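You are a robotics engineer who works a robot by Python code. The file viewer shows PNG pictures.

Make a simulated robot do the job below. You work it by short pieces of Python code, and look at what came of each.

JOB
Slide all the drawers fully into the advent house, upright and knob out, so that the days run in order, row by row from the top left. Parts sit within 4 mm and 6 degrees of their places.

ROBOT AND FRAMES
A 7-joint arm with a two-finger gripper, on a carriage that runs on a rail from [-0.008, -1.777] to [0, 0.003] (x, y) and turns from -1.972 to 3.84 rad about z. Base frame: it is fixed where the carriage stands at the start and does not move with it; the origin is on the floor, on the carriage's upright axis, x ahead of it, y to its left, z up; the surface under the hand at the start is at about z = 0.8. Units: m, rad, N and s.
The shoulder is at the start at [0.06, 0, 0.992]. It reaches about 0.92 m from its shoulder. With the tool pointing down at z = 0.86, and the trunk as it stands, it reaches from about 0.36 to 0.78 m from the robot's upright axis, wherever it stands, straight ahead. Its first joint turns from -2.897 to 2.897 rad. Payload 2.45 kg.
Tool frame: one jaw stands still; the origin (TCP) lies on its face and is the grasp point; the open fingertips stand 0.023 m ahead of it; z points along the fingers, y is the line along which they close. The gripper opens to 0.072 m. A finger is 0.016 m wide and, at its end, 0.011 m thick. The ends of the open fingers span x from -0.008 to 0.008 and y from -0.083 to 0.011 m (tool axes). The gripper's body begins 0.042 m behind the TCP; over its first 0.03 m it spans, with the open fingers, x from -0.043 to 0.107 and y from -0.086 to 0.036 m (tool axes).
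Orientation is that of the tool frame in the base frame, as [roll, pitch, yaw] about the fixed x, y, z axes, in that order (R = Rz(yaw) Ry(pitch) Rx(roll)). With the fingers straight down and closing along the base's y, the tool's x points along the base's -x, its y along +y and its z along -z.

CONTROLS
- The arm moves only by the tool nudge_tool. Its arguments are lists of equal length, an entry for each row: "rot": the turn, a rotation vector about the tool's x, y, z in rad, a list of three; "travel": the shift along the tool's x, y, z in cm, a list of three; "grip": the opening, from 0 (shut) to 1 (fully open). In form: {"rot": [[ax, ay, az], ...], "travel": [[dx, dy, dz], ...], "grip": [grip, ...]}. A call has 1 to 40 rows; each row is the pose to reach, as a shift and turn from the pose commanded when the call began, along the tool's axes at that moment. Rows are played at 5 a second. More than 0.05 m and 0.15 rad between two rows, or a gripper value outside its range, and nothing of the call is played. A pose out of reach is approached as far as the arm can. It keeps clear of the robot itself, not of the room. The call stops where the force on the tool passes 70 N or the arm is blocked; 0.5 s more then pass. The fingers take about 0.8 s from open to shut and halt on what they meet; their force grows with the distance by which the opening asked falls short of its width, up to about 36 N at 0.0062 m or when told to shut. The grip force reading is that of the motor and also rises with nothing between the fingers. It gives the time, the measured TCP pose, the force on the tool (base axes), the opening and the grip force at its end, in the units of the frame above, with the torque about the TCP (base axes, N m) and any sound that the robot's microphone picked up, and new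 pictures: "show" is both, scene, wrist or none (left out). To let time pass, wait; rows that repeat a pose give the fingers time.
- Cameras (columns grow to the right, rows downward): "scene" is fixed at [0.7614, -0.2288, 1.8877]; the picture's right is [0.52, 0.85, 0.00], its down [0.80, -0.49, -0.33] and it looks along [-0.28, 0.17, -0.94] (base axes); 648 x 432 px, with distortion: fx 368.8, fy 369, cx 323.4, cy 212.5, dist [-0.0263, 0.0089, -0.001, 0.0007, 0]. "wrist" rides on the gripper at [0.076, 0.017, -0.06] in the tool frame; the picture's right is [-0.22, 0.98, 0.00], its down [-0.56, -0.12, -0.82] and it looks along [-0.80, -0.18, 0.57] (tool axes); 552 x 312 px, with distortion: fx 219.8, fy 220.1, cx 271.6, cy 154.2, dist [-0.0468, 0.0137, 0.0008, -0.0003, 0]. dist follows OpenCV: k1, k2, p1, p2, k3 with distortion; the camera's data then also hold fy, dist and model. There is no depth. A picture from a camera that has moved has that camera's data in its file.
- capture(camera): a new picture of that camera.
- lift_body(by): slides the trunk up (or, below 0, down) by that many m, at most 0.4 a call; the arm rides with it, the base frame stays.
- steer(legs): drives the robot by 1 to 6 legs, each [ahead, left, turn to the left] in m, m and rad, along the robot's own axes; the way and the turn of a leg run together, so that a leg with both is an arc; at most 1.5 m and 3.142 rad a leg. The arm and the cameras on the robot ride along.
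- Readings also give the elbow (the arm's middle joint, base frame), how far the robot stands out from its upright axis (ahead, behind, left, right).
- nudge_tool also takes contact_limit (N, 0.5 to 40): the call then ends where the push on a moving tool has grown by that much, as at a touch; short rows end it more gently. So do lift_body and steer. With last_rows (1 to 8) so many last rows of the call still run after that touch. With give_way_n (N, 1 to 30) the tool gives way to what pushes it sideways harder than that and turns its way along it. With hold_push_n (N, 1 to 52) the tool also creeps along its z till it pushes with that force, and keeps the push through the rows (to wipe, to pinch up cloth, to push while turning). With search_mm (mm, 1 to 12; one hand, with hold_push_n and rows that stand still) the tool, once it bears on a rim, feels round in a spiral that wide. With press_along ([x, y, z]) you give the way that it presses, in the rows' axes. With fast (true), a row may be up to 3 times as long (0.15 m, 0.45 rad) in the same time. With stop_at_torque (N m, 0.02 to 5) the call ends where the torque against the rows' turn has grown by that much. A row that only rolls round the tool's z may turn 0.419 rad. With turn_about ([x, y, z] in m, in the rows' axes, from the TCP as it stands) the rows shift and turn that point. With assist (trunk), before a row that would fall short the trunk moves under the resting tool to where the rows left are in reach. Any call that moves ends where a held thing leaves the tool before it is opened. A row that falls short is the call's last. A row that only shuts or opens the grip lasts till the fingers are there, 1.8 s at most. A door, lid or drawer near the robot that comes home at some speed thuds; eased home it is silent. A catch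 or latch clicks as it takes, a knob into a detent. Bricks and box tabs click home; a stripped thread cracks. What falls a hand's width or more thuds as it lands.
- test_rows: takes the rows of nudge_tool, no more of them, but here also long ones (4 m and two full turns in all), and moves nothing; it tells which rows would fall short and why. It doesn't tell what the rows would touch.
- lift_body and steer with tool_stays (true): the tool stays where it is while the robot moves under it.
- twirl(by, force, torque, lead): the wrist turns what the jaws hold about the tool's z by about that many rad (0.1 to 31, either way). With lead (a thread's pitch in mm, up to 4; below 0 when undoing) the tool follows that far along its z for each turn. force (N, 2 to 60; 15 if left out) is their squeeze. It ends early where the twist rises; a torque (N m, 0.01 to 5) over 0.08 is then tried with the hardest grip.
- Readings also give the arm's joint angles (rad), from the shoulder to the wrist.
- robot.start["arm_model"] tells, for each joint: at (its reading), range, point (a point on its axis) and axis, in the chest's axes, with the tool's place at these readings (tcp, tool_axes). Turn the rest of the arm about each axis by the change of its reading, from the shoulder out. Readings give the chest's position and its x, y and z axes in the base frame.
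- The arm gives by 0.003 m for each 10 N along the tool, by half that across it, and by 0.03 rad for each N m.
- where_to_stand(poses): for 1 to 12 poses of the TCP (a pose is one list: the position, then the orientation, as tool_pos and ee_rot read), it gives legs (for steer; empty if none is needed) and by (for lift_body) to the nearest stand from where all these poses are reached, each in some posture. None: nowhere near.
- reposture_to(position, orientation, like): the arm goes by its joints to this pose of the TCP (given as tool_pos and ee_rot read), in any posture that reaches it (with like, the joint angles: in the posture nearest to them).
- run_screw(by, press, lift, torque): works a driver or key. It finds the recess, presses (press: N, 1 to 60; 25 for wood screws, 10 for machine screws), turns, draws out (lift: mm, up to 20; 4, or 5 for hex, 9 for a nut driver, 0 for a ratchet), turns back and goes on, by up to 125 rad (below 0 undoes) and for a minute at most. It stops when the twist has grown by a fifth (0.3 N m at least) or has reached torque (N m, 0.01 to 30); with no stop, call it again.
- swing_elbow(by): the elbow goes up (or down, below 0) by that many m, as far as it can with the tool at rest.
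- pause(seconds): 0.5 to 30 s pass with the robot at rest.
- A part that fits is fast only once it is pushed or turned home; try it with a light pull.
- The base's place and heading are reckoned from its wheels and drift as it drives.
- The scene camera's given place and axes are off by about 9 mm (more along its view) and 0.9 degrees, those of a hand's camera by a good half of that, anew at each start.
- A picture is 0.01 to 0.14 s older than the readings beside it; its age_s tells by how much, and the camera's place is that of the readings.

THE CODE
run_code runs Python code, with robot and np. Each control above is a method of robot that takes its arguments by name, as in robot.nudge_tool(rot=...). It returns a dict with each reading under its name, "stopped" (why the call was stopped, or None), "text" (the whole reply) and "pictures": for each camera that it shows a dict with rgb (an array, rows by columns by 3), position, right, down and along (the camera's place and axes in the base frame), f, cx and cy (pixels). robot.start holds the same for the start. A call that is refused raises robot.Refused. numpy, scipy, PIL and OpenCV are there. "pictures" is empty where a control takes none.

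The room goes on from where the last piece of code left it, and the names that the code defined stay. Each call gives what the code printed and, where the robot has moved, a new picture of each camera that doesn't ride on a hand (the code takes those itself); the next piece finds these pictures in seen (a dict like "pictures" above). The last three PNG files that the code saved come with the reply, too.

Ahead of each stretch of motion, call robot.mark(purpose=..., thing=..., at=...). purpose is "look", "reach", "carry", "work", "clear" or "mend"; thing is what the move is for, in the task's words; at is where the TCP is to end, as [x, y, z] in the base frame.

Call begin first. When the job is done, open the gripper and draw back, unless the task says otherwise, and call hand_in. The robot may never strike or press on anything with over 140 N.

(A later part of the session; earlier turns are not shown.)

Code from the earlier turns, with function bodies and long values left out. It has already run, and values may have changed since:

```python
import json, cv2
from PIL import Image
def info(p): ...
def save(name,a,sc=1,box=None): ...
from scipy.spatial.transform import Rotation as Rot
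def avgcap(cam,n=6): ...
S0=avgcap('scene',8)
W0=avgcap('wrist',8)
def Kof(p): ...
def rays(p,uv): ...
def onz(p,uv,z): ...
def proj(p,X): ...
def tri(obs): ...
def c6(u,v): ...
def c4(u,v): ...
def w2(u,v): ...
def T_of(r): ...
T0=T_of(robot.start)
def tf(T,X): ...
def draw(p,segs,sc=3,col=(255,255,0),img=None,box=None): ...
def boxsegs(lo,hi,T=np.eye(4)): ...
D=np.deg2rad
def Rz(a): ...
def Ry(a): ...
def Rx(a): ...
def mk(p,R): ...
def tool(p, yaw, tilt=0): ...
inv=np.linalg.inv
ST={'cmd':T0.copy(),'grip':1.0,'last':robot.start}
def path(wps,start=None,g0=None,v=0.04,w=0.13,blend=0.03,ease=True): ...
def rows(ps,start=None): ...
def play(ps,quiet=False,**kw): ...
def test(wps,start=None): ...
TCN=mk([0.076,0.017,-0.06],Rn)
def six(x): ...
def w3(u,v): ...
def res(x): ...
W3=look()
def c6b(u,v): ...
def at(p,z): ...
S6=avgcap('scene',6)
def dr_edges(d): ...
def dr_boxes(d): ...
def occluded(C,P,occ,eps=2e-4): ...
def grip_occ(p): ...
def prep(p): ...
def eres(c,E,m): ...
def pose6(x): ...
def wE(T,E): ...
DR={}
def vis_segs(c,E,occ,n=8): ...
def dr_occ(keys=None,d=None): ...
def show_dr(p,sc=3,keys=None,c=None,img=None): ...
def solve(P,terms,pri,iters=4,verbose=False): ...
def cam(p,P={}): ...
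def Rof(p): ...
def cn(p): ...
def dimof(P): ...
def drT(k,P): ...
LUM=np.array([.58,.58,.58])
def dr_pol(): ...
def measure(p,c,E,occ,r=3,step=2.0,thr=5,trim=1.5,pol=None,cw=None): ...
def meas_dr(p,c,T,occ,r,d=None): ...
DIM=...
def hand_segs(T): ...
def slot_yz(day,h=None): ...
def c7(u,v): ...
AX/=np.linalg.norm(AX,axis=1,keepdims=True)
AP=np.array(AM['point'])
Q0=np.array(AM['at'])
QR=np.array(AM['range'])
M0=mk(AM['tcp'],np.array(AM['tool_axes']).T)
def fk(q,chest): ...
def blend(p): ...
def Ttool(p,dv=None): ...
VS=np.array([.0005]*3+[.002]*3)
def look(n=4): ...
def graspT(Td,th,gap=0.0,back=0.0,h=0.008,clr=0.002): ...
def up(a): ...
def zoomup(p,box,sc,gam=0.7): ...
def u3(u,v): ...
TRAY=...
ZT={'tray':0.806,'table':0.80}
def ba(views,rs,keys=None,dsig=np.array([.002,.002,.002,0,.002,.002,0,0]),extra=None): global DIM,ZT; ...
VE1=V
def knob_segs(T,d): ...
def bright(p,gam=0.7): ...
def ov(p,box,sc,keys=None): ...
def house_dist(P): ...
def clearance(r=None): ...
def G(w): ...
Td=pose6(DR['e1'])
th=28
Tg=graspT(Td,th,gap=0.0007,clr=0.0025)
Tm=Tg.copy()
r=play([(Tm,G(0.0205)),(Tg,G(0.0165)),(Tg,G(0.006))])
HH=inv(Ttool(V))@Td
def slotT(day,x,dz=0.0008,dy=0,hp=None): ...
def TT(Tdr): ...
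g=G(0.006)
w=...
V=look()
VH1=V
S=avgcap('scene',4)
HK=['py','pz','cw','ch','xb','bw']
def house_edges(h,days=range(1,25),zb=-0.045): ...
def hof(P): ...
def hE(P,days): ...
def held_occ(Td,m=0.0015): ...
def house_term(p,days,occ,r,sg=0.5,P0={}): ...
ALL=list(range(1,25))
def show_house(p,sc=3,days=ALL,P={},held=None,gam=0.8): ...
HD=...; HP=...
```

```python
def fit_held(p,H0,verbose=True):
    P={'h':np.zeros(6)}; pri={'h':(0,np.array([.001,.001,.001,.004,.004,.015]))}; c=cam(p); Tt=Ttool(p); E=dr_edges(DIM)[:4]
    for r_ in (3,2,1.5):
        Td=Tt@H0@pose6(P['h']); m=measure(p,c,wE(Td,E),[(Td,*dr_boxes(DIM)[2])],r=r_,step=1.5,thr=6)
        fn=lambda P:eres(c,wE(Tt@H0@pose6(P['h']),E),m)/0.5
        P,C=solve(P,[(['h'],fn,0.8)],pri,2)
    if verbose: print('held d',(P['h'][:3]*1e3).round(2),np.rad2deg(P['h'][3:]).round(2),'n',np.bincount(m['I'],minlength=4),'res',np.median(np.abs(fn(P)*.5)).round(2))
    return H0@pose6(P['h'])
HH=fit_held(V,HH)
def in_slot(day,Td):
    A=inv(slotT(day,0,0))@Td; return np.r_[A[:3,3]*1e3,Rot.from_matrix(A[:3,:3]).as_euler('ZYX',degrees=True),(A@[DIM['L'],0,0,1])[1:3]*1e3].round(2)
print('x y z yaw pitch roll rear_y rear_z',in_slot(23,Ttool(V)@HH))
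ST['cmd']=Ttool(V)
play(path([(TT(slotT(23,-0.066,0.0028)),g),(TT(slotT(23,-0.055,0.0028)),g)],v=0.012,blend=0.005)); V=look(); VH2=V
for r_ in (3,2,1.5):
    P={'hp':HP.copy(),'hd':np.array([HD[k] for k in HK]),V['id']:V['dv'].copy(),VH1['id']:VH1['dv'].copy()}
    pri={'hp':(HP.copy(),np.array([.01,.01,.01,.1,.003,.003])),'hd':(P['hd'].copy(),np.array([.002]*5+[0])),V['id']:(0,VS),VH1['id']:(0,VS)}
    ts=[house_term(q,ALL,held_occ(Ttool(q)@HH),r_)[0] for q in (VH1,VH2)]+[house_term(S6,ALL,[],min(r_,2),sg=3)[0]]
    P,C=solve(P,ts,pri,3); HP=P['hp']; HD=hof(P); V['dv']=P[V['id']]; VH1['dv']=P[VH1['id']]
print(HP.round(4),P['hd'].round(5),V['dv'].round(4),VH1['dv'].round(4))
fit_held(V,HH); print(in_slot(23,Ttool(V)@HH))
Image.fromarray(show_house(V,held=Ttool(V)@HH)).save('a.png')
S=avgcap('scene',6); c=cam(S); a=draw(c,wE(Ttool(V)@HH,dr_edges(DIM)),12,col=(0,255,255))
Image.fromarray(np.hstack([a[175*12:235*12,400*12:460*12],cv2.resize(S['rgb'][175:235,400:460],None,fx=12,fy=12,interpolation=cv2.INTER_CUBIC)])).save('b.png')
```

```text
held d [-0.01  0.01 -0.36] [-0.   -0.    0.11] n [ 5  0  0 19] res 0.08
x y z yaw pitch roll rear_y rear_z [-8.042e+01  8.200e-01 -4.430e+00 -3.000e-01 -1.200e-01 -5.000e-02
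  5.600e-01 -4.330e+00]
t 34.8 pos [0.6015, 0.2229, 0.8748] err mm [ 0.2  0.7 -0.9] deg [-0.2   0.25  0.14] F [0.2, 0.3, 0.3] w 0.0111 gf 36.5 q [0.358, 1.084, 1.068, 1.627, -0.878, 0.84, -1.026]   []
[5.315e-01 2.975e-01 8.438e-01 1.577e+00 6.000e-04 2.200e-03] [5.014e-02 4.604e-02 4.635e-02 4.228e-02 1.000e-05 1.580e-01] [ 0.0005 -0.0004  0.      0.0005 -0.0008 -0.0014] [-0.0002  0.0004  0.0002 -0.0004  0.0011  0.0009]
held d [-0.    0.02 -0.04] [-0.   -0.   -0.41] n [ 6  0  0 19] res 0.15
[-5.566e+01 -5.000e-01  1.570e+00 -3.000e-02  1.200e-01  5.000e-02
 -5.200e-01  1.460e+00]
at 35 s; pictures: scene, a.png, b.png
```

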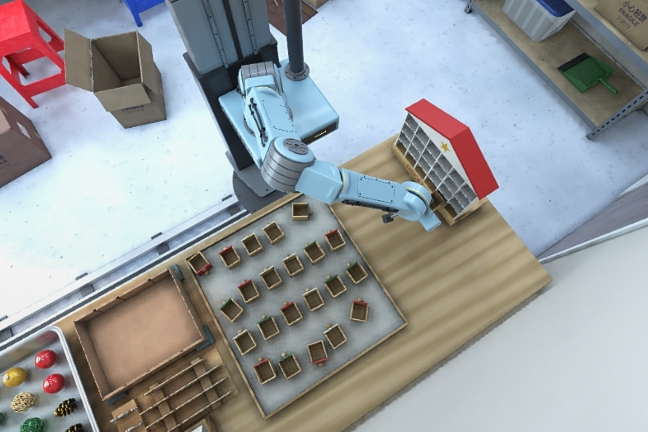

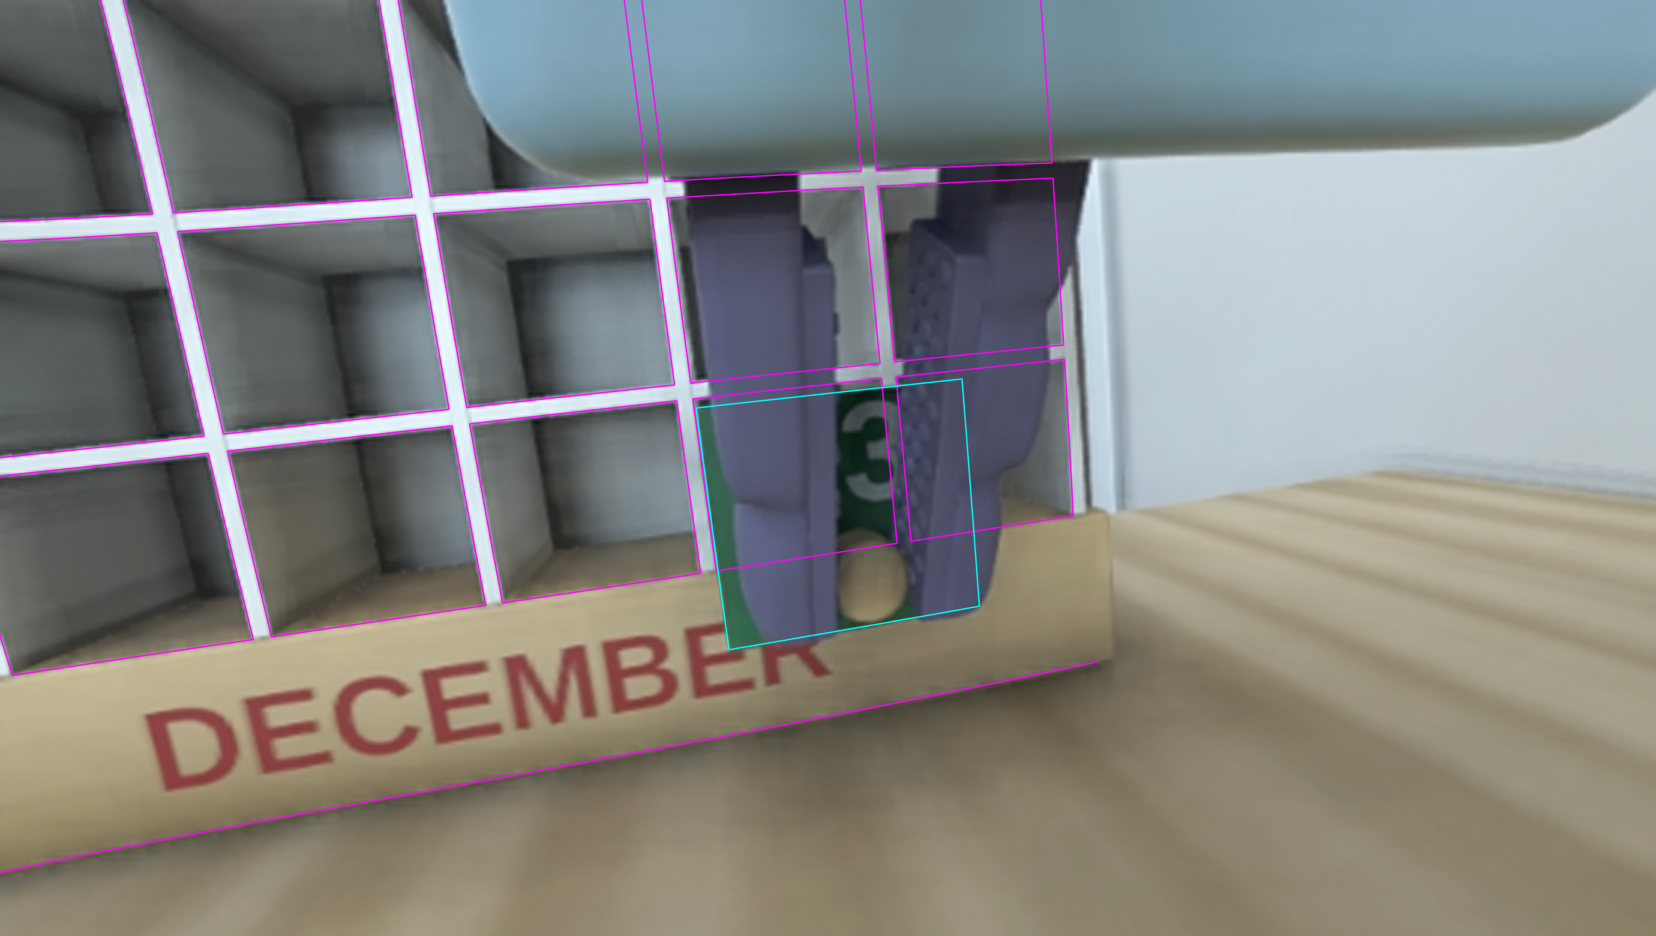

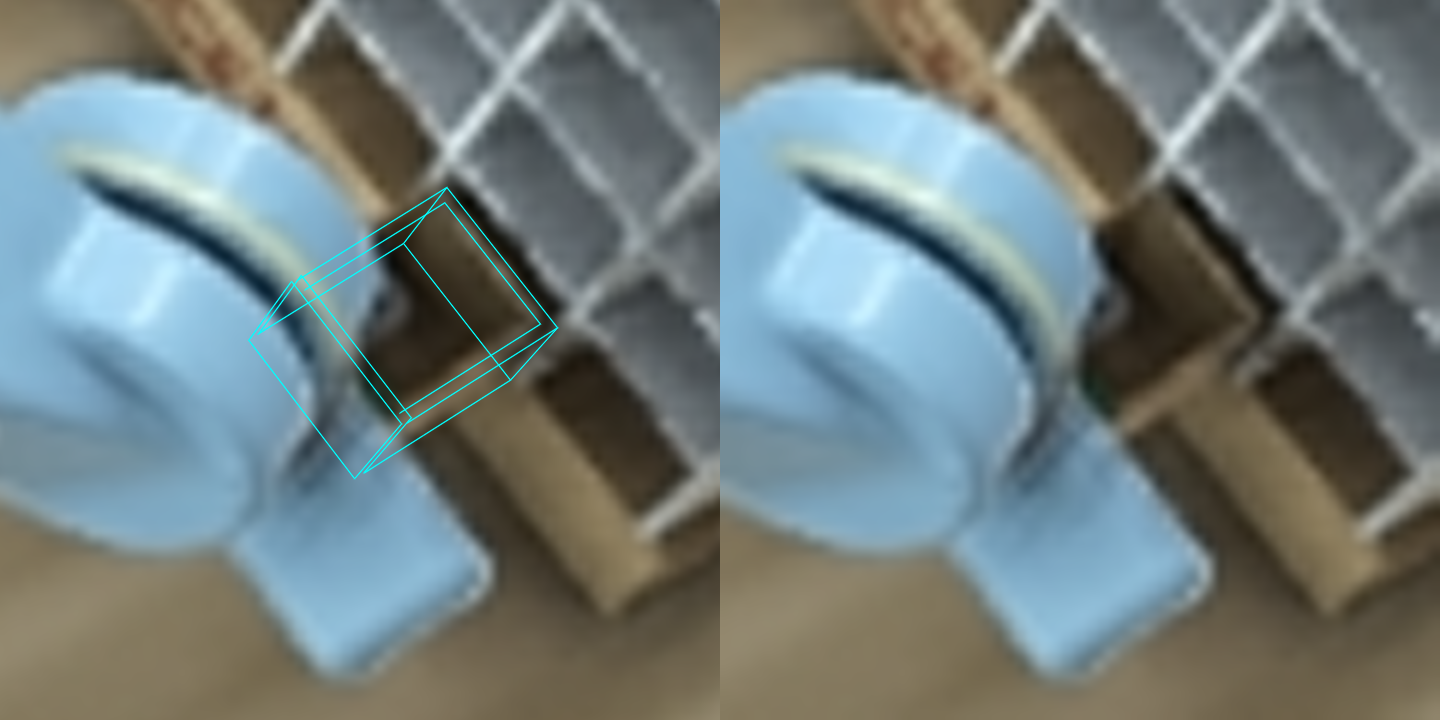

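```python
c=cam(V); Th=pose6(HP); Cl=tf(inv(Th),c['position'])[0]
for day,uv in ((16,u3(509,262)),(15,u3(326,277)),(22,u3(540,419)),(21,u3(354,444)),(14,u3(127,293))):
    d=rays(c,[uv])[0]@Th[:3,:3]; y,z=slot_yz(day); t=(y+HD['cw']/2-Cl[1])/d[1]; X=Cl+t*d; print(day,'depth',X[0].round(4),'dz',(X[2]-z-HD['ch']).round(4))
ST['cmd']=Ttool(V)
robot.mark(purpose='work',thing='drawer 23: slide into its cubby',at=TT(slotT(23,0))[:3,3].round(4).tolist())
xs=[-.0525,-.050,-.048,-.045,-.040,-.035,-.030,-.025,-.020,-.015,-.010,-.006]
ps=[(TT(slotT(23,x,np.interp(x,[-.04,-.015],[.0025,.001]))),g) for x in xs]
r=play(ps,contact_limit=4); V=look(); print(r['moment'],in_slot(23,Ttool(V)@HH))
Image.fromarray(show_house(V,held=Ttool(V)@HH)).save('a.png')
```

```text
16 depth 0.0561 dz 0.0001
15 depth 0.0544 dz -0.0003
22 depth 0.0631 dz -0.0016
21 depth 0.0517 dz -0.0026
14 depth 0.0533 dz -0.0006
t 37.7 pos [0.6007, 0.2727, 0.874] err mm [ 0.   0.5 -0. ] deg [-0.16  0.23  0.09] F [0.2, -0.5, -0.4] w 0.0111 gf 36.0 q [0.243, 1.089, 1.038, 1.566, -0.874, 0.827, -0.963]   []
[0.01, -0.02, -0.01] [-5.37 -0.16  0.73 -0.02  0.14  0.09 -0.18  0.61]
at 38 s; pictures: scene, a.png
```

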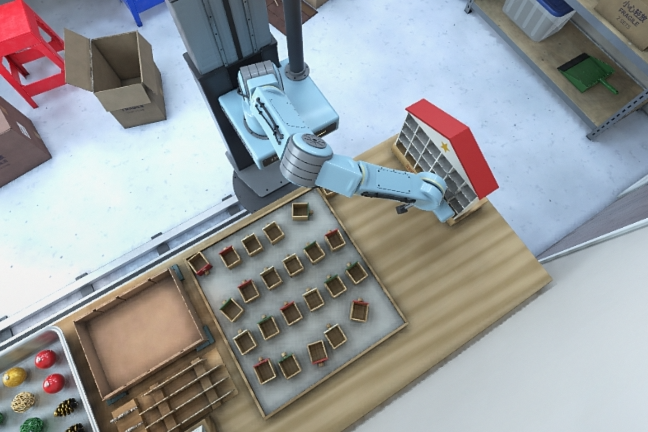

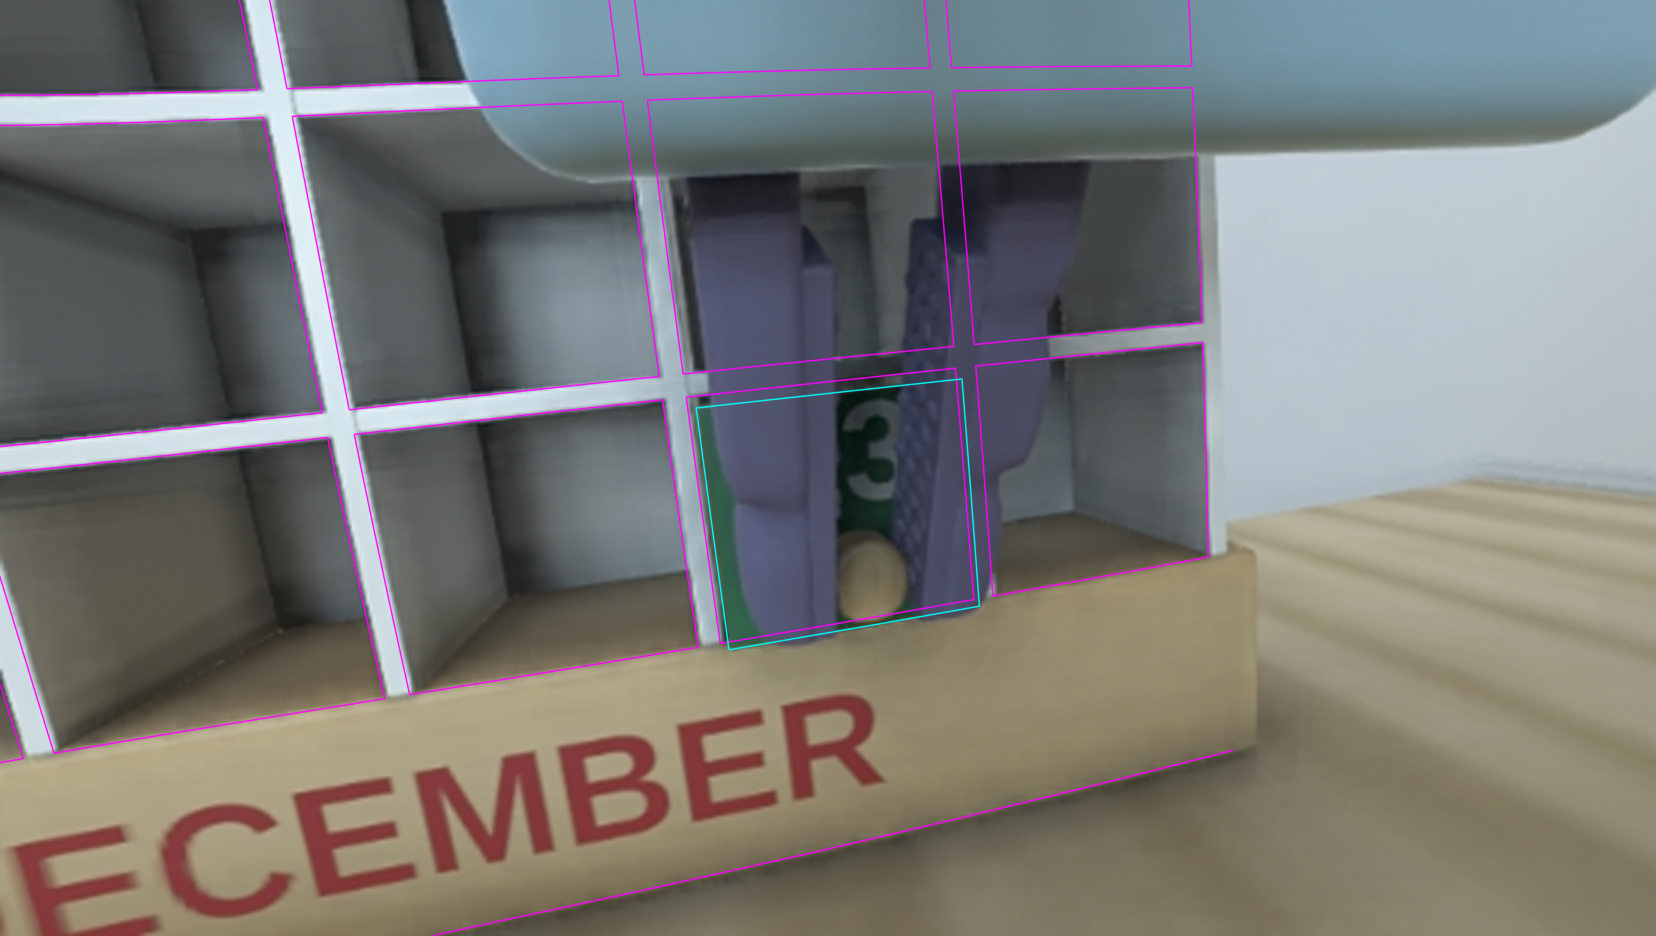

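```python
ps=[(TT(slotT(23,x,0.0008)),g) for x in (-.003,-.0015,0,.001,.002,.003)]
r=play(ps,contact_limit=3); V=look(); print(r['text']); print(r['moment'],in_slot(23,Ttool(V)@HH))
def fit_view(p,days,occ,rs=(3,2,1.5),move=0.0):
    global HP
    H0=HP.copy()
    for r_ in rs:
        P={p['id']:p['dv'].copy(),'hp':HP.copy()}; pri={p['id']:(0,VS),'hp':(H0,np.array([move,move,0,move*5,0,0]))}
        t,m=house_term(p,days,occ,r_); P,C=solve(P,[t],pri,2); p['dv']=P[p['id']]; HP=P['hp']
    print('view dv',(p['dv']*1e3).round(1),'n',len(m['I']),'res',np.median(np.abs(t[1](P)*.5)).round(2),'HP',HP[:3].round(4),np.rad2deg(HP[3]).round(2))
fit_view(V,ALL,held_occ(Ttool(V)@HH)); print(in_slot(23,Ttool(V)@HH)); fit_held(V,HH)
Image.fromarray(show_house(V,held=Ttool(V)@HH)).save('a.png')
```

```text
t 39.1 pos [0.6004, 0.2779, 0.8751] err mm [-0.2 -3.3  1.3] deg [-0.05  0.23  0.09] F [-0.1, 0.4, 0.1] w 0.0111 gf 35.9 q [0.23, 1.091, 1.037, 1.559, -0.873, 0.826, -0.958] STOP: stopped in row 5: the force on the tool changed by as much as was asked; the commanded pose now lies on the row's line, as far along as the tool got []
time_s: 39.1
tool_pos: [0.6004, 0.2779, 0.8751]
ee_rot: [3.139, 0.485, -1.568]
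wrist_force: [-0.1, 0.4, 0.1]
moment: [-0.02, 0.01, -0.03]
width: 0.0111
gripper_force: 35.9
joint angles: [0.23, 1.091, 1.037, 1.559, -0.873, 0.826, -0.958]
elbow: [0.4294, -0.0515, 1.1612]
joints allow a turn about the tool's z of: [5.76, -2.094]
trunk travel left (down, up): [-0.474, 0.116]
robot x, y, heading: [-0.0016, 0.0014, -0.001]
stands out: [0.679, 0.228, 0.296, 1.988]
chest position: [0.0017, -0.0001, 0.9915]
chest axes: [[1.0, 0.0, 0.0], [0.0, 1.0, 0.0], [0.0, 0.0, 1.0]]
stopped in row 5: the force on the tool changed by as much as was asked; the commanded pose now lies on the row's line, as far along as the tool got
[-0.02, 0.01, -0.03] [-0.37  0.24  1.81 -0.06  0.16  0.06  0.19  1.67]
view dv [ 0.5 -0.1  1.  -0.2 -1.3 -1.8] n 586 res 0.14 HP [0.5315 0.2975 0.8438] 90.35
[-0.31  0.15  0.7   0.03  0.09  0.02  0.17  0.63]
held d [-0.26  0.93 -0.19] [ 0.01 -0.   -0.38] n [ 5  1  0 20] res 0.07
at 39 s; pictures: scene, a.png
```

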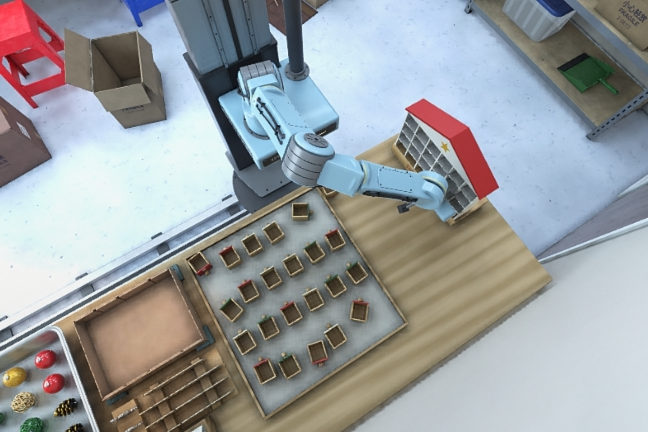

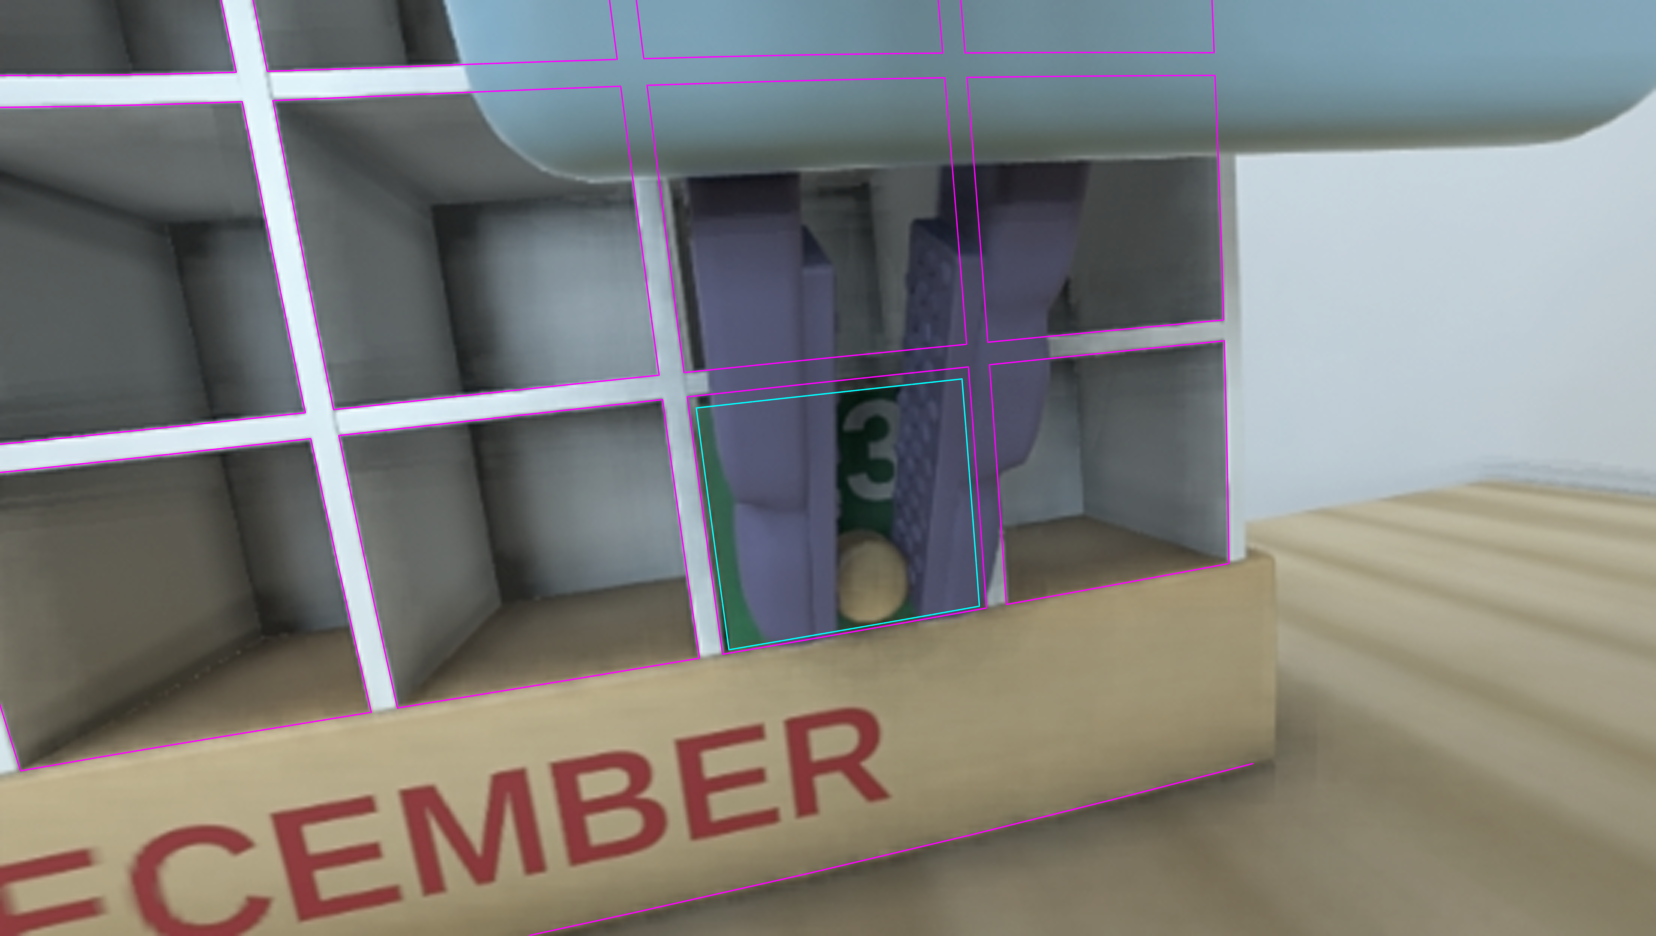

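```python
def back_edges(dep,days):
    E=[]
    for d in days:
        y,z=slot_yz(d); a,b,t=y-HD['cw']/2,y+HD['cw']/2,z+HD['ch']
        E+=[([dep,a,z],[dep,a,t]),([dep,b,z],[dep,b,t]),([dep,a,t],[dep,b,t]),([dep,a,z],[dep,b,z])]
    return wE(pose6(HP),np.array(E))
c=cam(V); c['rgb']=bright(V,0.55)
a=draw(c,back_edges(0.050,[14,15,16,21,22,24]),4,col=(255,255,0)); a=draw(c,back_edges(0.054,[14,15,16,21,22,24]),4,col=(255,0,0),img=a)
Image.fromarray(up(a)[200:1000,100:1700]).save('a.png')
Image.fromarray(zoomup(V,(25,50,425,250),4,0.55)).save('b.png')
```

```text
at 39 s; pictures: a.png, b.png
```

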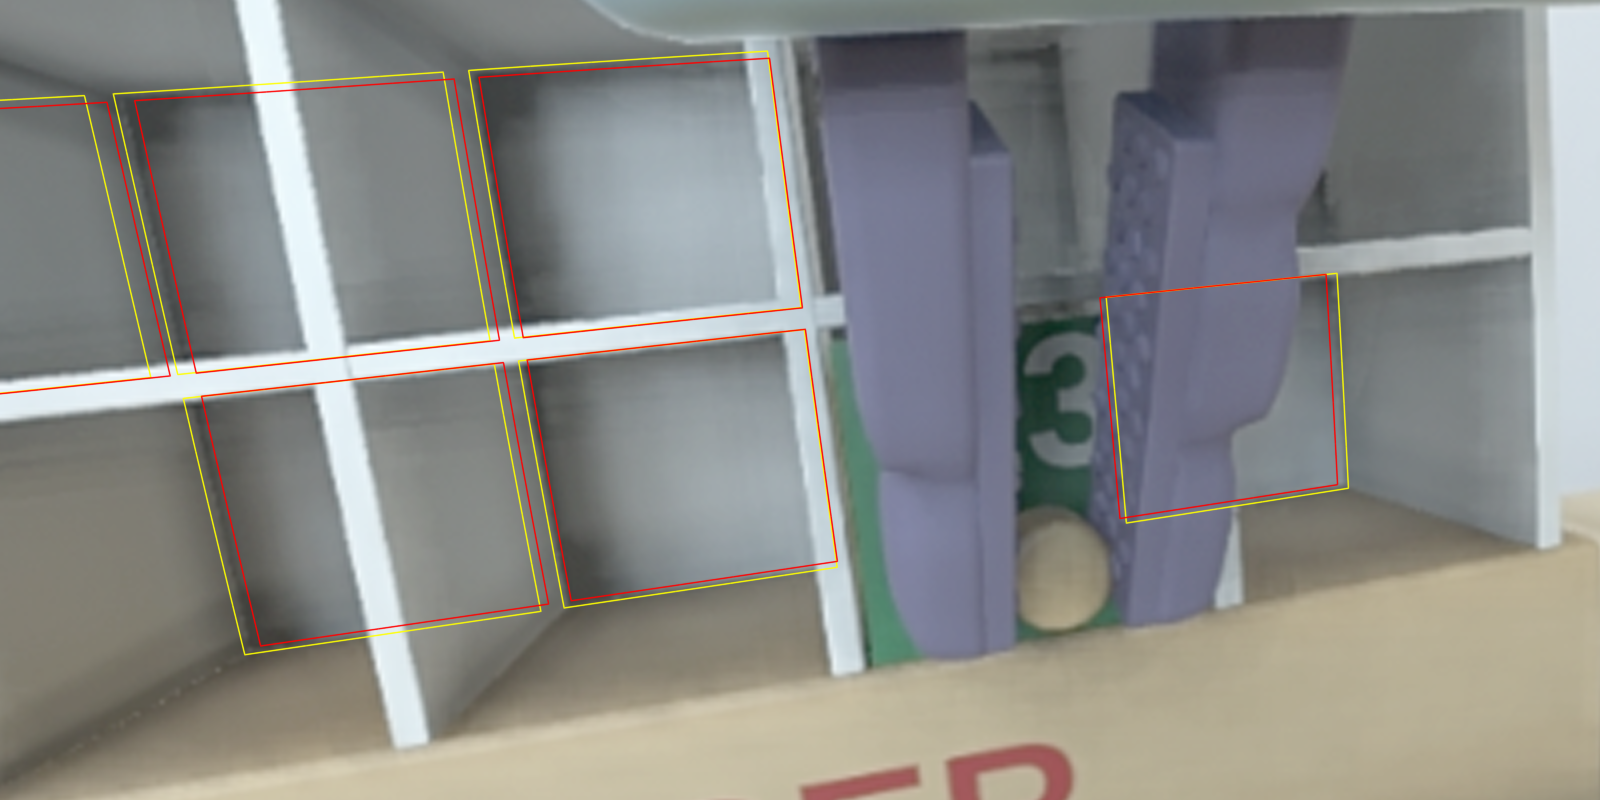

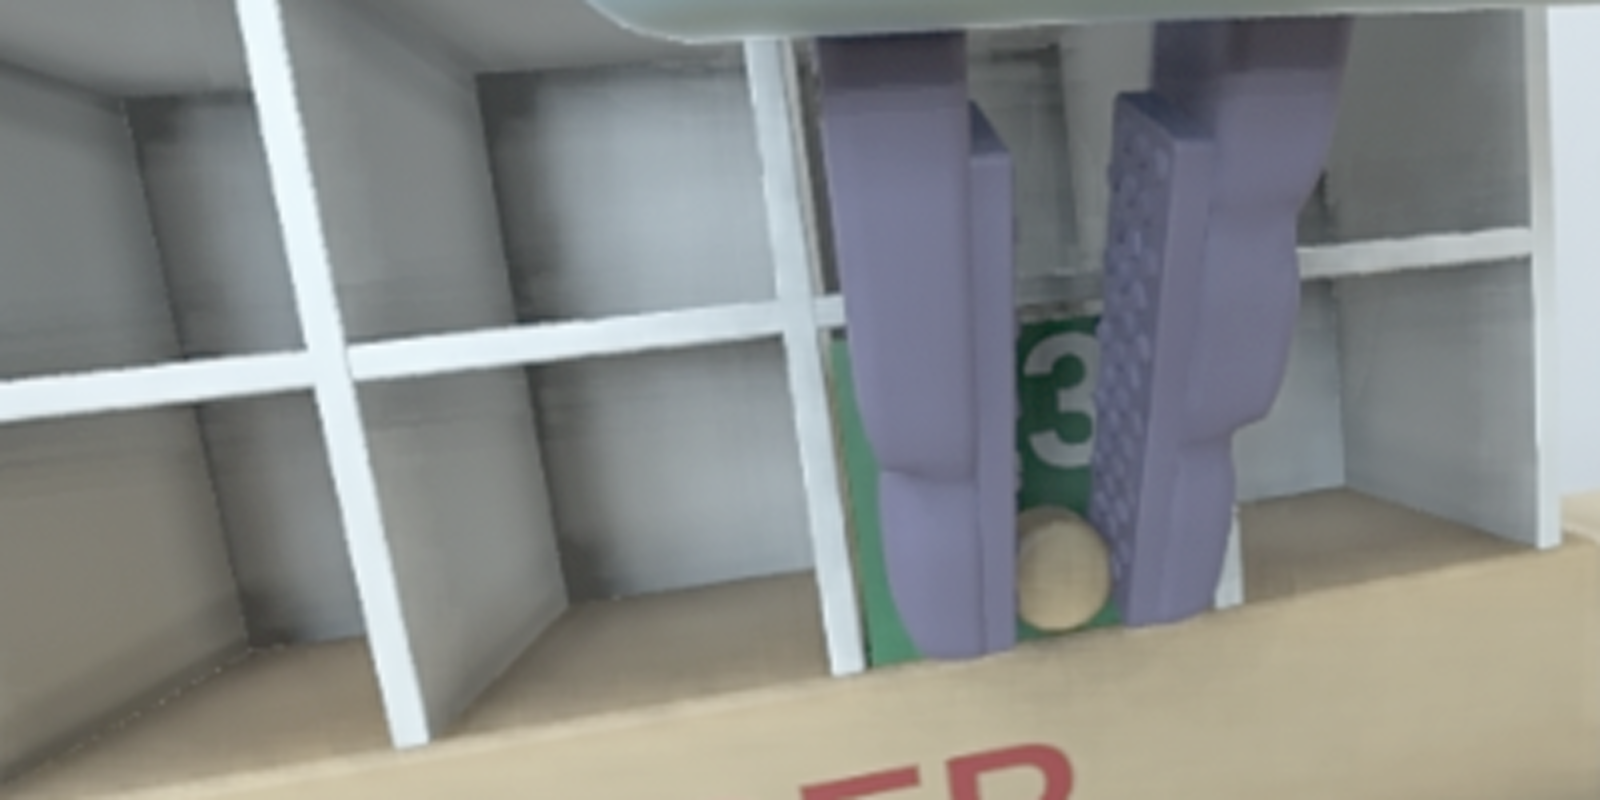

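```python
DONE={23:'e1'}; DRALL={k:v.copy() for k,v in DR.items()}; DR.pop('e1')
for k in DR: print(k,DR[k][:3].round(4),np.rad2deg(DR[k][3:]).round(1))
def aspose(T): return T[:3,3].round(4).tolist()+Rot.from_matrix(T[:3,:3]).as_euler('xyz').round(4).tolist()
TH=33
for k in ('a6','a5','a4','a3','a2','a1','b6','d1','d2','d3'):
    Td=pose6(DR[k]); r=robot.where_to_stand(poses=[aspose(graspT(Td,TH)),aspose(graspT(Td,TH,back=0.045))]); print(k,r['text'])
print(robot.where_to_stand(poses=[aspose(graspT(slotT(d,x),TH)) for d in (1,6,19,24) for x in (0,-0.09)])['text'])
```

```text
a1 [ 0.4234 -0.412   0.8124] [-171.4    0.3   10.9]
a2 [ 0.4039 -0.3264  0.8075] [2.7 0.  0. ]
a3 [ 0.4042 -0.2544  0.8075] [0.4 0.  0. ]
a4 [ 0.4047 -0.1843  0.8075] [4.2 0.  0. ]
a5 [ 0.4251 -0.0583  0.8075] [-120.8    0.     0. ]
a6 [0.3639 0.0398 0.8003] [-3.8  0.   0. ]
b1 [ 0.5403 -0.3971  0.8075] [18.  0.  0.]
b2 [ 0.5183 -0.3254  0.8075] [-0.9  0.   0. ]
b3 [ 0.5186 -0.2545  0.8075] [0.4 0.  0. ]
b4 [ 0.5191 -0.1825  0.8075] [-1.4  0.   0. ]
b5 [ 0.5194 -0.1124  0.8075] [2.5 0.  0. ]
b6 [ 0.5201 -0.0372  0.8075] [-5.2  0.   0. ]
c1 [ 0.6315 -0.3983  0.8075] [1. 0. 0.]
c2 [ 0.6321 -0.3246  0.8075] [-4.1  0.   0. ]
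c3 [ 0.6328 -0.2545  0.8075] [-1.3  0.   0. ]
c4 [ 0.6334 -0.1814  0.8075] [-5.1  0.   0. ]
c5 [ 0.6338 -0.1121  0.8075] [1.6 0.  0. ]
c6 [ 0.6335 -0.0415  0.8075] [2.7 0.  0. ]
d1 [ 0.7233 -0.3862  0.8075] [-4.3  0.   0. ]
d2 [ 0.746  -0.325   0.8075] [-3.6  0.   0. ]
d3 [ 0.804  -0.2517  0.8075] [167.1   0.    0. ]
d4 [ 0.7474 -0.1843  0.8075] [1. 0. 0.]
d5 [ 0.733  -0.0754  0.8075] [-42.9   0.    0. ]
a6 legs: []
by: -0.3
a5 legs: []
by: 0.0
a4 legs: []
by: -0.1
a3 legs: []
by: 0.0
a2 legs: []
by: 0.0
a1 legs: [[-0.0003, -0.0699, 0.0]]
by: 0.0
b6 legs: []
by: 0.0
d1 legs: [[-0.0006, -0.15, 0.0]]
by: 0.0
d2 legs: [[-0.0007, -0.1542, 0.0]]
by: 0.0
d3 legs: None
by: None
legs: []
by: 0.1
at 39 s; pictures: scene
```

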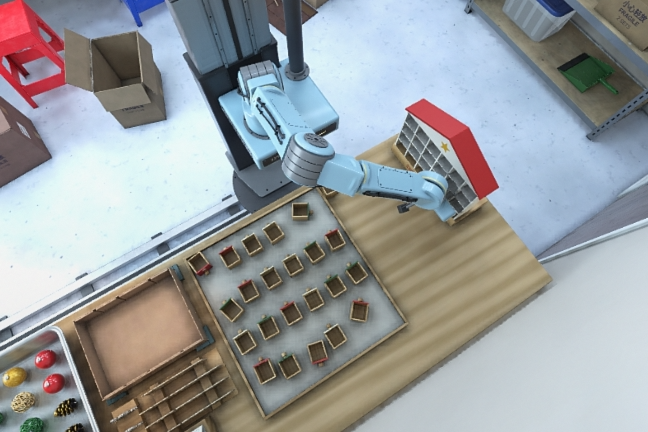

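```python
def rod(a,t):
    K=np.array([[0,-a[2],a[1]],[a[2],0,-a[0]],[-a[1],a[0],0]]); return np.eye(3)+np.sin(t)*K+(1-np.cos(t))*K@K
def fkJ(q,chest):
    R=np.eye(3); t=np.array(chest,float); A=[];Pp=[];Ts=[]
    for a,p,dq in zip(AX,AP,np.array(q)-Q0):
        A.append(R@a); Pp.append(R@p+t); Rj=rod(a,dq); t=t+R@(p-Rj@p); R=R@Rj; Ts.append(mk(t,R))
    T=Ts[-1]@M0; A=np.array(A); J=np.r_[np.cross(A,T[:3,3]-np.array(Pp)).T,A.T]; return T,J,np.array(Pp)
def sim(q,ps,chest,W=np.ones(7),k=0.0,sub=4,home=Q0):
    q=np.array(q,float); out=[]; T,_,_=fkJ(q,chest); A=T.copy()
    for B,_ in ps:
        rv=Rot.from_matrix(A[:3,:3].T@B[:3,:3]).as_rotvec()
        for s in np.arange(1,sub+1)/sub:
            Tg=mk(A[:3,3]*(1-s)+B[:3,3]*s,A[:3,:3]@Rot.from_rotvec(rv*s).as_matrix())
            for it in range(2):
                T,J,Pp=fkJ(q,chest); e=np.r_[Tg[:3,3]-T[:3,3],Rot.from_matrix(Tg[:3,:3]@T[:3,:3].T).as_rotvec()]
                Jw=J/W; Ji=Jw.T@np.linalg.inv(Jw@Jw.T+1e-5*np.eye(6))/W[:,None]
                q=q+Ji@e+(np.eye(7)-Ji@J)@(home-q)*k/sub/2
        A=B; out.append(q.copy())
    return np.array(out)
CH=np.array([0,0,0.992])
qa=[-0.63,0.998,-0.473,1.443,-0.304,0.689,1.173]; Ta=fkJ(qa,CH)[0]
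HP0=np.array([0.531,0.298,0.838,np.pi/2,0,0])
w=[(TT(pose6([0.688,0.122,0.83,DRALL['e1'][3]+0.1,0,0])),g),(TT(pose6([0.645,0.14,0.85,D(20),0,0])),g),(TT(slotT(23,-0.12,0.004,hp=HP0)),g),(TT(slotT(23,-0.08,hp=HP0)),g)]
ps1=path(w,start=Ta,v=0.03,w=0.14,blend=0.012)
qb=[-0.689,0.627,-0.072,1.173,-0.436,1.602,0.143]; Tb=fkJ(qb,CH)[0]
ps2=path([(tool([0.531,0.361,1.085],0),1),(tool([0.54,0.361,1.135],0),1),(tool([0.63,0.22,1.13],-18,6),0.6),(tool([0.665,0.14,1.02],-40,18),0.35),(VE1['T'],0.33)],start=Tb,v=0.035,blend=0.018)
ps3=path([(tool([0.445,0.055,1.19],30),1),(tool([0.515,0.15,1.185],64),1),(tool([0.5521,0.2238,1.135],81.7),1)],start=T0)
cases=[(qa,ps1,VH1['q']),(qb,ps2,VE1['q']),(Q0,ps3,W3['q']),(VH1['q'],path([(V['T'],0)],start=VH1['T'],v=0.005),V['q'])]
for k in (0,0.01,0.03):
    for q,ps,qe in cases: print(k,(sim(q,ps,CH,k=k)[-1]-qe).round(2))
```

```text
0 [-0.    0.    0.    0.   -0.01 -0.    0.01]
0 [ 0. -0.  0.  0.  0. -0. -0.]
0 [-0.    0.   -0.01 -0.    0.01  0.   -0.01]
0 [ 0.    0.    0.01 -0.   -0.02  0.01  0.01]
0.01 [-0.01 -0.02 -0.03  0.    0.04 -0.02 -0.02]
0.01 [ 0. -0.  0.  0. -0. -0. -0.]
0.01 [ 0.    0.   -0.   -0.    0.01  0.   -0.01]
0.01 [-0.03 -0.04 -0.08 -0.    0.13 -0.04 -0.07]
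0.03 [-0.04 -0.05 -0.08  0.    0.13 -0.05 -0.07]
0.03 [ 0. -0.  0.  0. -0. -0. -0.]
0.03 [ 0.    0.    0.   -0.    0.01  0.   -0.01]
0.03 [-0.08 -0.1  -0.19 -0.    0.31 -0.08 -0.18]
at 39 s; pictures: none, as the robot has not moved
```

```python
def boxpts(lo,hi,n=(3,3,3)): return np.array([[x,y,z] for x in np.linspace(lo[0],hi[0],n[0]) for y in np.linspace(lo[1],hi[1],n[1]) for z in np.linspace(lo[2],hi[2],n[2])])
CAMPTS=np.r_[tf(TCN,boxpts([-.014,-.014,-.028],[.014,.014,.008])),np.linspace([.08,.02,-.075],[.03,.005,-.09],4)]
BODYPTS=np.r_[boxpts([-.02,-.086,-.075],[.02,.02,-.042],(2,7,2)),boxpts([-.043,-.018,-.075],[-.02,.018,-.042],(2,3,2))]
def fingpts(w): return np.r_[boxpts([-.008,0,-.04],[.008,.011,.023],(2,2,5)),boxpts([-.008,-w-.011,-.04],[.008,-w,.023],(2,2,5))]
DRPTS=boxpts([0,-.022,0],[.05,.022,.038])
def bdist(P,T,lo,hi):
    L=(P-T[:3,3])@T[:3,:3]; d=np.maximum(np.array(lo)-L,L-np.array(hi)); return np.linalg.norm(np.maximum(d,0),axis=1)+np.minimum(d.max(1),0)
OTHER=[('table',np.eye(4),[.333,-2,.7],[.98,.458,.8003]),('trayfloor',np.eye(4),[.35,-.452,.79],[.855,.008,.8075]),('box',np.eye(4),[.33,-1.2,.79],[.9,-.475,.89]),('wall',np.eye(4),[.98,-2,0],[1.1,2,2])]+[('rim',)+t for t in TRAY]
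def obst(skip=(),dr=None):
    dr=DR if dr is None else dr; o=list(OTHER)+[('house',pose6(HP),[0,-.16,-.044],[.06,.16,.2])]
    for k in dr:
        if k not in skip: o+=[(k,pose6(dr[k]),[0,-.022,0],[.05,.022,.04]),(k+'knob',pose6(dr[k]),[-.0125,-.0065,.005],[0,.0065,.0185])]
    return o
def check(ps,q,chest,held=None,skip=(),dr=None,start=None,nh=0):
    Q=sim(q,ps,chest); ob=obst(skip,dr); res={}
    def upd(part,P,rad=0,ex=()):
        for n,T,lo,hi in ob:
            if n in ex: continue
            d=bdist(P,T,lo,hi).min()-rad
            if part not in res or d<res[part][0]: res[part]=(round(float(d),3),n)
    Ts=[T for T,g in ps]
    upd('cam',np.concatenate([tf(T,CAMPTS) for T in Ts])); upd('body',np.concatenate([tf(T,BODYPTS) for T in Ts]))
    upd('fing',np.concatenate([tf(T,fingpts(max(g*.0722,.011))) for T,g in ps]))
    if held is not None: upd('held',np.concatenate([tf(T@held,DRPTS) for T in Ts[nh:]]))
    up_,fo,wr,err=[],[],[],0
    for qq,(T,g) in zip(Q,ps):
        Tq,J,Pp=fkJ(qq,chest); up_.append(np.linspace(Pp[1],Pp[3],8)); fo.append(np.linspace(Pp[3],Pp[5],8)); wr.append(Pp[5]); err=max(err,np.linalg.norm(Tq[:3,3]-T[:3,3]))
    for n,P,rad in(('upper',np.concatenate(up_),.065),('fore',np.concatenate(fo),.05),('wrist',np.array(wr),.07)):
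        upd(n,P,rad); d=house_dist(P).min()-rad
        if d<res[n][0]: res[n]=(round(float(d),3),'roof')
    lim=np.minimum(Q-QR[:,0],QR[:,1]-Q).min(0); dq=np.abs(np.diff(np.r_[[q],Q],axis=0)).max()
    return Q[-1],dict(res,lim=(round(float(lim.min()),2),'j%d'%(lim.argmin()+1)),elb=round(float(Q[:,3].min()),2),j6=round(float(np.abs(Q[:,5]).min()),2),dq=round(float(dq),2),rows=len(ps))
GO,GC=G(0.022),G(0.006)
def heading(T): return np.arctan2(-T[0,1],T[1,1])
def with_z(T,z): T=T.copy(); T[2,3]=z; return T
def between(A,B,fr,cw=None):
    """poses between drawer-like frames A and B; heading turns the long way if asked"""
    a,b=heading(A),heading(B); d=(b-a+np.pi)%(2*np.pi)-np.pi
    if cw is True and d>0: d-=2*np.pi
    if cw is False and d<0: d+=2*np.pi
    return [mk(A[:3,3]*(1-s)+B[:3,3]*s,Rz(a+d*s)) for s in fr]
def flat(Td): return mk(Td[:3,3],Rz(heading(Td)))
def go_wps(Tnow,day_from,k,th=TH,cw=None,dr=None,via=None):
    Td=pose6((dr or DR)[k]); H=inv(graspT(np.eye(4),th,gap=0.004))
    s=slotT(day_from,0,0)[:3,:3]; A=Tnow.copy(); A[:3,3]+=s@[-0.012,0.002,0.001]
    Ad=slotT(day_from,-0.055,0); Ad=with_z(Ad,max(Ad[2,3],0.858))
    B=graspT(Td,th,gap=0.004,back=0.075); Bd=B@H
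    w=[(A,GO),(Ad@inv(H),GO)]
    mids=between(Ad,Bd,[1/3,2/3],cw)
    for i,M in enumerate(mids):
        if via is not None: M[:3,3]=via[i]
        w.append((with_z(M,max(M[2,3],0.872))@inv(H),GO))
    return w+[(B,GO),(graspT(Td,th,gap=0.004,back=0.042),GO)]
def carry_wps(Td,H,day,cw=None,via=None,back=0.004):
    A=Td.copy(); A[:3,3]+=[0,0,0.03]-back*Td[:3,0]; Ad=with_z(flat(A),0.868)
    Bd=slotT(day,-0.10,0.003); w=[A,Ad]
    for i,M in enumerate(between(Ad,Bd,[1/3,2/3],cw)):
        if via is not None: M[:3,3]=via[i]
        w.append(with_z(M,max(M[2,3],0.868)))
    return [(T@inv(H),GC) for T in w+[Bd,slotT(day,-0.062,0.003)]]
def P_(w,start=None,g0=None): return path(w,start=start,g0=g0,v=0.04,w=0.135,blend=0.022)
NUM=dict(b2=19,b3=6,b4=24,b5=15,b6=17,c1=11,c2=20,c3=12,c4=8,c5=5,c6=7,d1=14,d2=18,d4=16,d5=22)
GUESS=dict(NUM,a1=1,a2=9,a3=3,a4=4,a5=13,a6=2,b1=10,d3=21)
def dry(order,q,T,day,chest,cws={}):
    dr=dict(DR)
    for k in order:
        Td=pose6(dr[k]); cw=cws.get(k); ps=P_(go_wps(T,day,k,cw=cw,dr=dr),T,GO); Tg=graspT(Td,TH); ps+=path([(Tg,GO)],ps[-1][0],GO,v=0.02)
        q,a=check(ps[1:],q,chest,skip=[k],dr=dr); qa=q.copy()
        H=inv(Tg)@Td; day=GUESS[k]; ps=P_(carry_wps(Td,H,day,cw=None if cw is None else not cw),Tg,GC); dr.pop(k)
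        q,b=check(ps,q,chest,held=H,dr=dr,nh=2); T=slotT(day,0)@inv(H); q=sim(q,[(T,0)],chest,sub=6)[-1]
        f=lambda a:{n:v for n,v in a.items() if (n in('cam','body','fing','held') and v[0]<0.008 and not(n=='fing' and v[1] in('trayfloor','house'))) or (n in('upper','fore','wrist') and v[0]<0.03) or (n=='lim' and v[0]<0.25) or (n=='elb' and v<0.6) or (n=='j6' and v<0.3) or (n=='dq' and v>0.3) or n=='rows'}
        print(k,day,'pick',qa.round(1),f(a),'| put',q.round(1),f(b))
    return q
dry(['a5','a3','a2','b2','b3','b1','a1','b4','b5','b6','c6','c5','c4','c3','c2','c1','d1','d2','d4','d5'],V['q'],Ttool(V),23,CH,dict(a5=True,a1=True))
```

```text
a5 13 pick [-0.9  1.2 -1.3  2.1  0.5  1.1  1.1] {'upper': (0.027, 'house'), 'fore': (0.028, 'house'), 'j6': 0.01, 'rows': 36} | put [-0.5  0.4 -0.1  2.2 -1.7 -0.7  1. ] {'lim': (-0.09, 'j4'), 'j6': 0.04, 'rows': 31}
a3 3 pick [ 0.4  0.7 -0.5  2.4 -0.9 -0.9  0.7] {'lim': (-0.11, 'j4'), 'rows': 20} | put [-0.5  0.4 -0.1  1.8 -2.  -1.   1.6] {'lim': (0.1, 'j4'), 'rows': 16}
a2 9 pick [ 0.5  0.7 -0.5  2.2 -1.1 -1.   0.8] {'lim': (0.1, 'j4'), 'rows': 23} | put [-0.5  0.5 -0.2  1.9 -1.9 -0.9  1.5] {'lim': (0.18, 'j4'), 'rows': 17}
b2 19 pick [ 0.4  0.8 -0.5  2.  -1.2 -0.8  1.1] {'rows': 22} | put [-0.5  0.5 -0.   2.3 -1.5 -0.6  0.8] {'lim': (0.12, 'j4'), 'rows': 17}
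b3 6 pick [ 0.3  0.7 -0.4  2.2 -1.  -0.7  0.9] {'lim': (0.05, 'j4'), 'rows': 20} | put [-0.4  0.8 -0.2  1.2 -2.  -1.3  1.9] {'rows': 16}
b1 10 pick [ 0.6  0.9 -0.4  1.6 -1.6 -1.1  1.3] {'cam': (-0.019, 'a1'), 'body': (-0.017, 'box'), 'rows': 25} | put [-0.4  0.6 -0.1  1.7 -2.  -1.   1.5] {'cam': (-0.006, 'a1'), 'body': (-0.015, 'box'), 'rows': 19}
a1 1 pick [ 0.2  1.2 -0.9  1.4 -0.   1.2  1.8] {'lim': (0.22, 'j4'), 'j6': 0.03, 'rows': 43} | put [-1.1  0.3 -0.8  2.2 -1.7 -1.   1.4] {'lim': (-0.07, 'j4'), 'j6': 0.03, 'rows': 39}
b4 24 pick [-0.2  0.9 -0.9  2.3 -0.8 -1.   1.2] {'cam': (-0.003, 'a4'), 'lim': (0.07, 'j4'), 'rows': 21} | put [-0.6  1.  -0.6  1.4 -1.5 -1.3  1.5] {'cam': (-0.001, 'a4'), 'rows': 16}
b5 15 pick [-0.3  0.8 -0.8  2.4 -0.7 -1.   1.1] {'lim': (0.12, 'j4'), 'rows': 20} | put [-0.9  0.7 -0.7  1.9 -1.5 -1.1  1.2] {'lim': (0.2, 'j4'), 'rows': 15}
b6 17 pick [-0.6  0.8 -0.8  2.4 -0.6 -0.8  1.2] {'cam': (-0.003, 'a6'), 'lim': (0.05, 'j4'), 'rows': 21} | put [-0.7  0.8 -0.6  1.6 -1.6 -1.3  1.5] {'lim': (0.15, 'j4'), 'rows': 16}
c6 7 pick [-0.5  0.9 -0.8  2.  -0.9 -0.7  1.4] {'rows': 20} | put [-1.   0.4 -0.6  2.2 -1.6 -0.9  1.2] {'rows': 15}
c5 5 pick [-0.3  0.9 -0.7  2.  -1.  -0.8  1.4] {'lim': (0.2, 'j4'), 'rows': 20} | put [-0.6  0.7 -0.5  1.5 -1.7 -1.4  1.7] {'rows': 15}
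c4 8 pick [-0.2  0.9 -0.7  1.9 -1.  -0.7  1.5] {'rows': 21} | put [-0.9  0.5 -0.6  2.1 -1.7 -1.   1.3] {'rows': 16}
c3 12 pick [ 0.   0.9 -0.7  1.8 -1.1 -0.9  1.5] {'rows': 21} | put [-0.6  0.9 -0.5  1.3 -1.7 -1.4  1.7] {'rows': 16}
c2 20 pick [ 0.1  1.  -0.7  1.7 -1.2 -0.9  1.6] {'rows': 22} | put [-0.8  0.7 -0.5  2.1 -1.4 -0.9  1. ] {'rows': 17}
c1 11 pick [ 0.3  1.1 -0.7  1.5 -1.3 -1.1  1.7] {'body': (-0.004, 'box'), 'rows': 24} | put [-0.6  0.7 -0.5  1.5 -1.7 -1.3  1.6] {'body': (-0.004, 'box'), 'rows': 18}
d1 14 pick [ 0.3  1.2 -0.8  1.1 -1.4 -1.   2.1] {'rows': 24} | put [-0.8  0.6 -0.5  2.1 -1.6 -1.   1.1] {'rows': 19}
d2 18 pick [ 0.1  1.2 -0.8  1.2 -1.4 -0.9  2.1] {'rows': 23} | put [-0.6  0.9 -0.5  1.3 -1.7 -1.3  1.6] {'rows': 17}
d4 16 pick [-0.1  1.1 -0.7  1.5 -1.4 -0.8  1.9] {'rows': 20} | put [-0.7  0.7 -0.5  1.8 -1.6 -1.1  1.3] {'rows': 16}
d5 22 pick [-0.6  1.2 -1.1  1.5 -1.9 -0.6  3.3] {'lim': (-0.38, 'j7'), 'rows': 26} | put [-0.6  0.8 -0.4  1.8 -1.6 -1.   1.2] {'lim': (-0.37, 'j7'), 'rows': 21}
at 39 s; pictures: none, as the robot has not moved
```

```python
def outline(c,sc,z):
    P=np.array([[.37,-.49,z],[.60,-.49,z],[.60,-.8,z]]); return list(zip(P[:-1],P[1:]))
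Image.fromarray(cv2.resize(S0['rgb'][255:375,150:250],None,fx=9,fy=9,interpolation=cv2.INTER_CUBIC)).save('a.png')
Image.fromarray(cv2.resize(bright(W0)[0:150,0:160],None,fx=8,fy=8,interpolation=cv2.INTER_CUBIC)).save('b.png')
print(onz(cam(VE1),[u3(1600,343)],0.86), rays(cam(VE1),[u3(1600,343),u3(1257,366)]),cam(VE1)['position'])
```

```text
[[ 0.44314565 -0.26922143  0.86      ]] [[-0.32551437 -0.94491444 -0.03430875]
 [-0.03105278 -0.99902931 -0.03124369]] [0.61653134 0.23408859 0.8782746 ]
at 39 s; pictures: a.png, b.png
```

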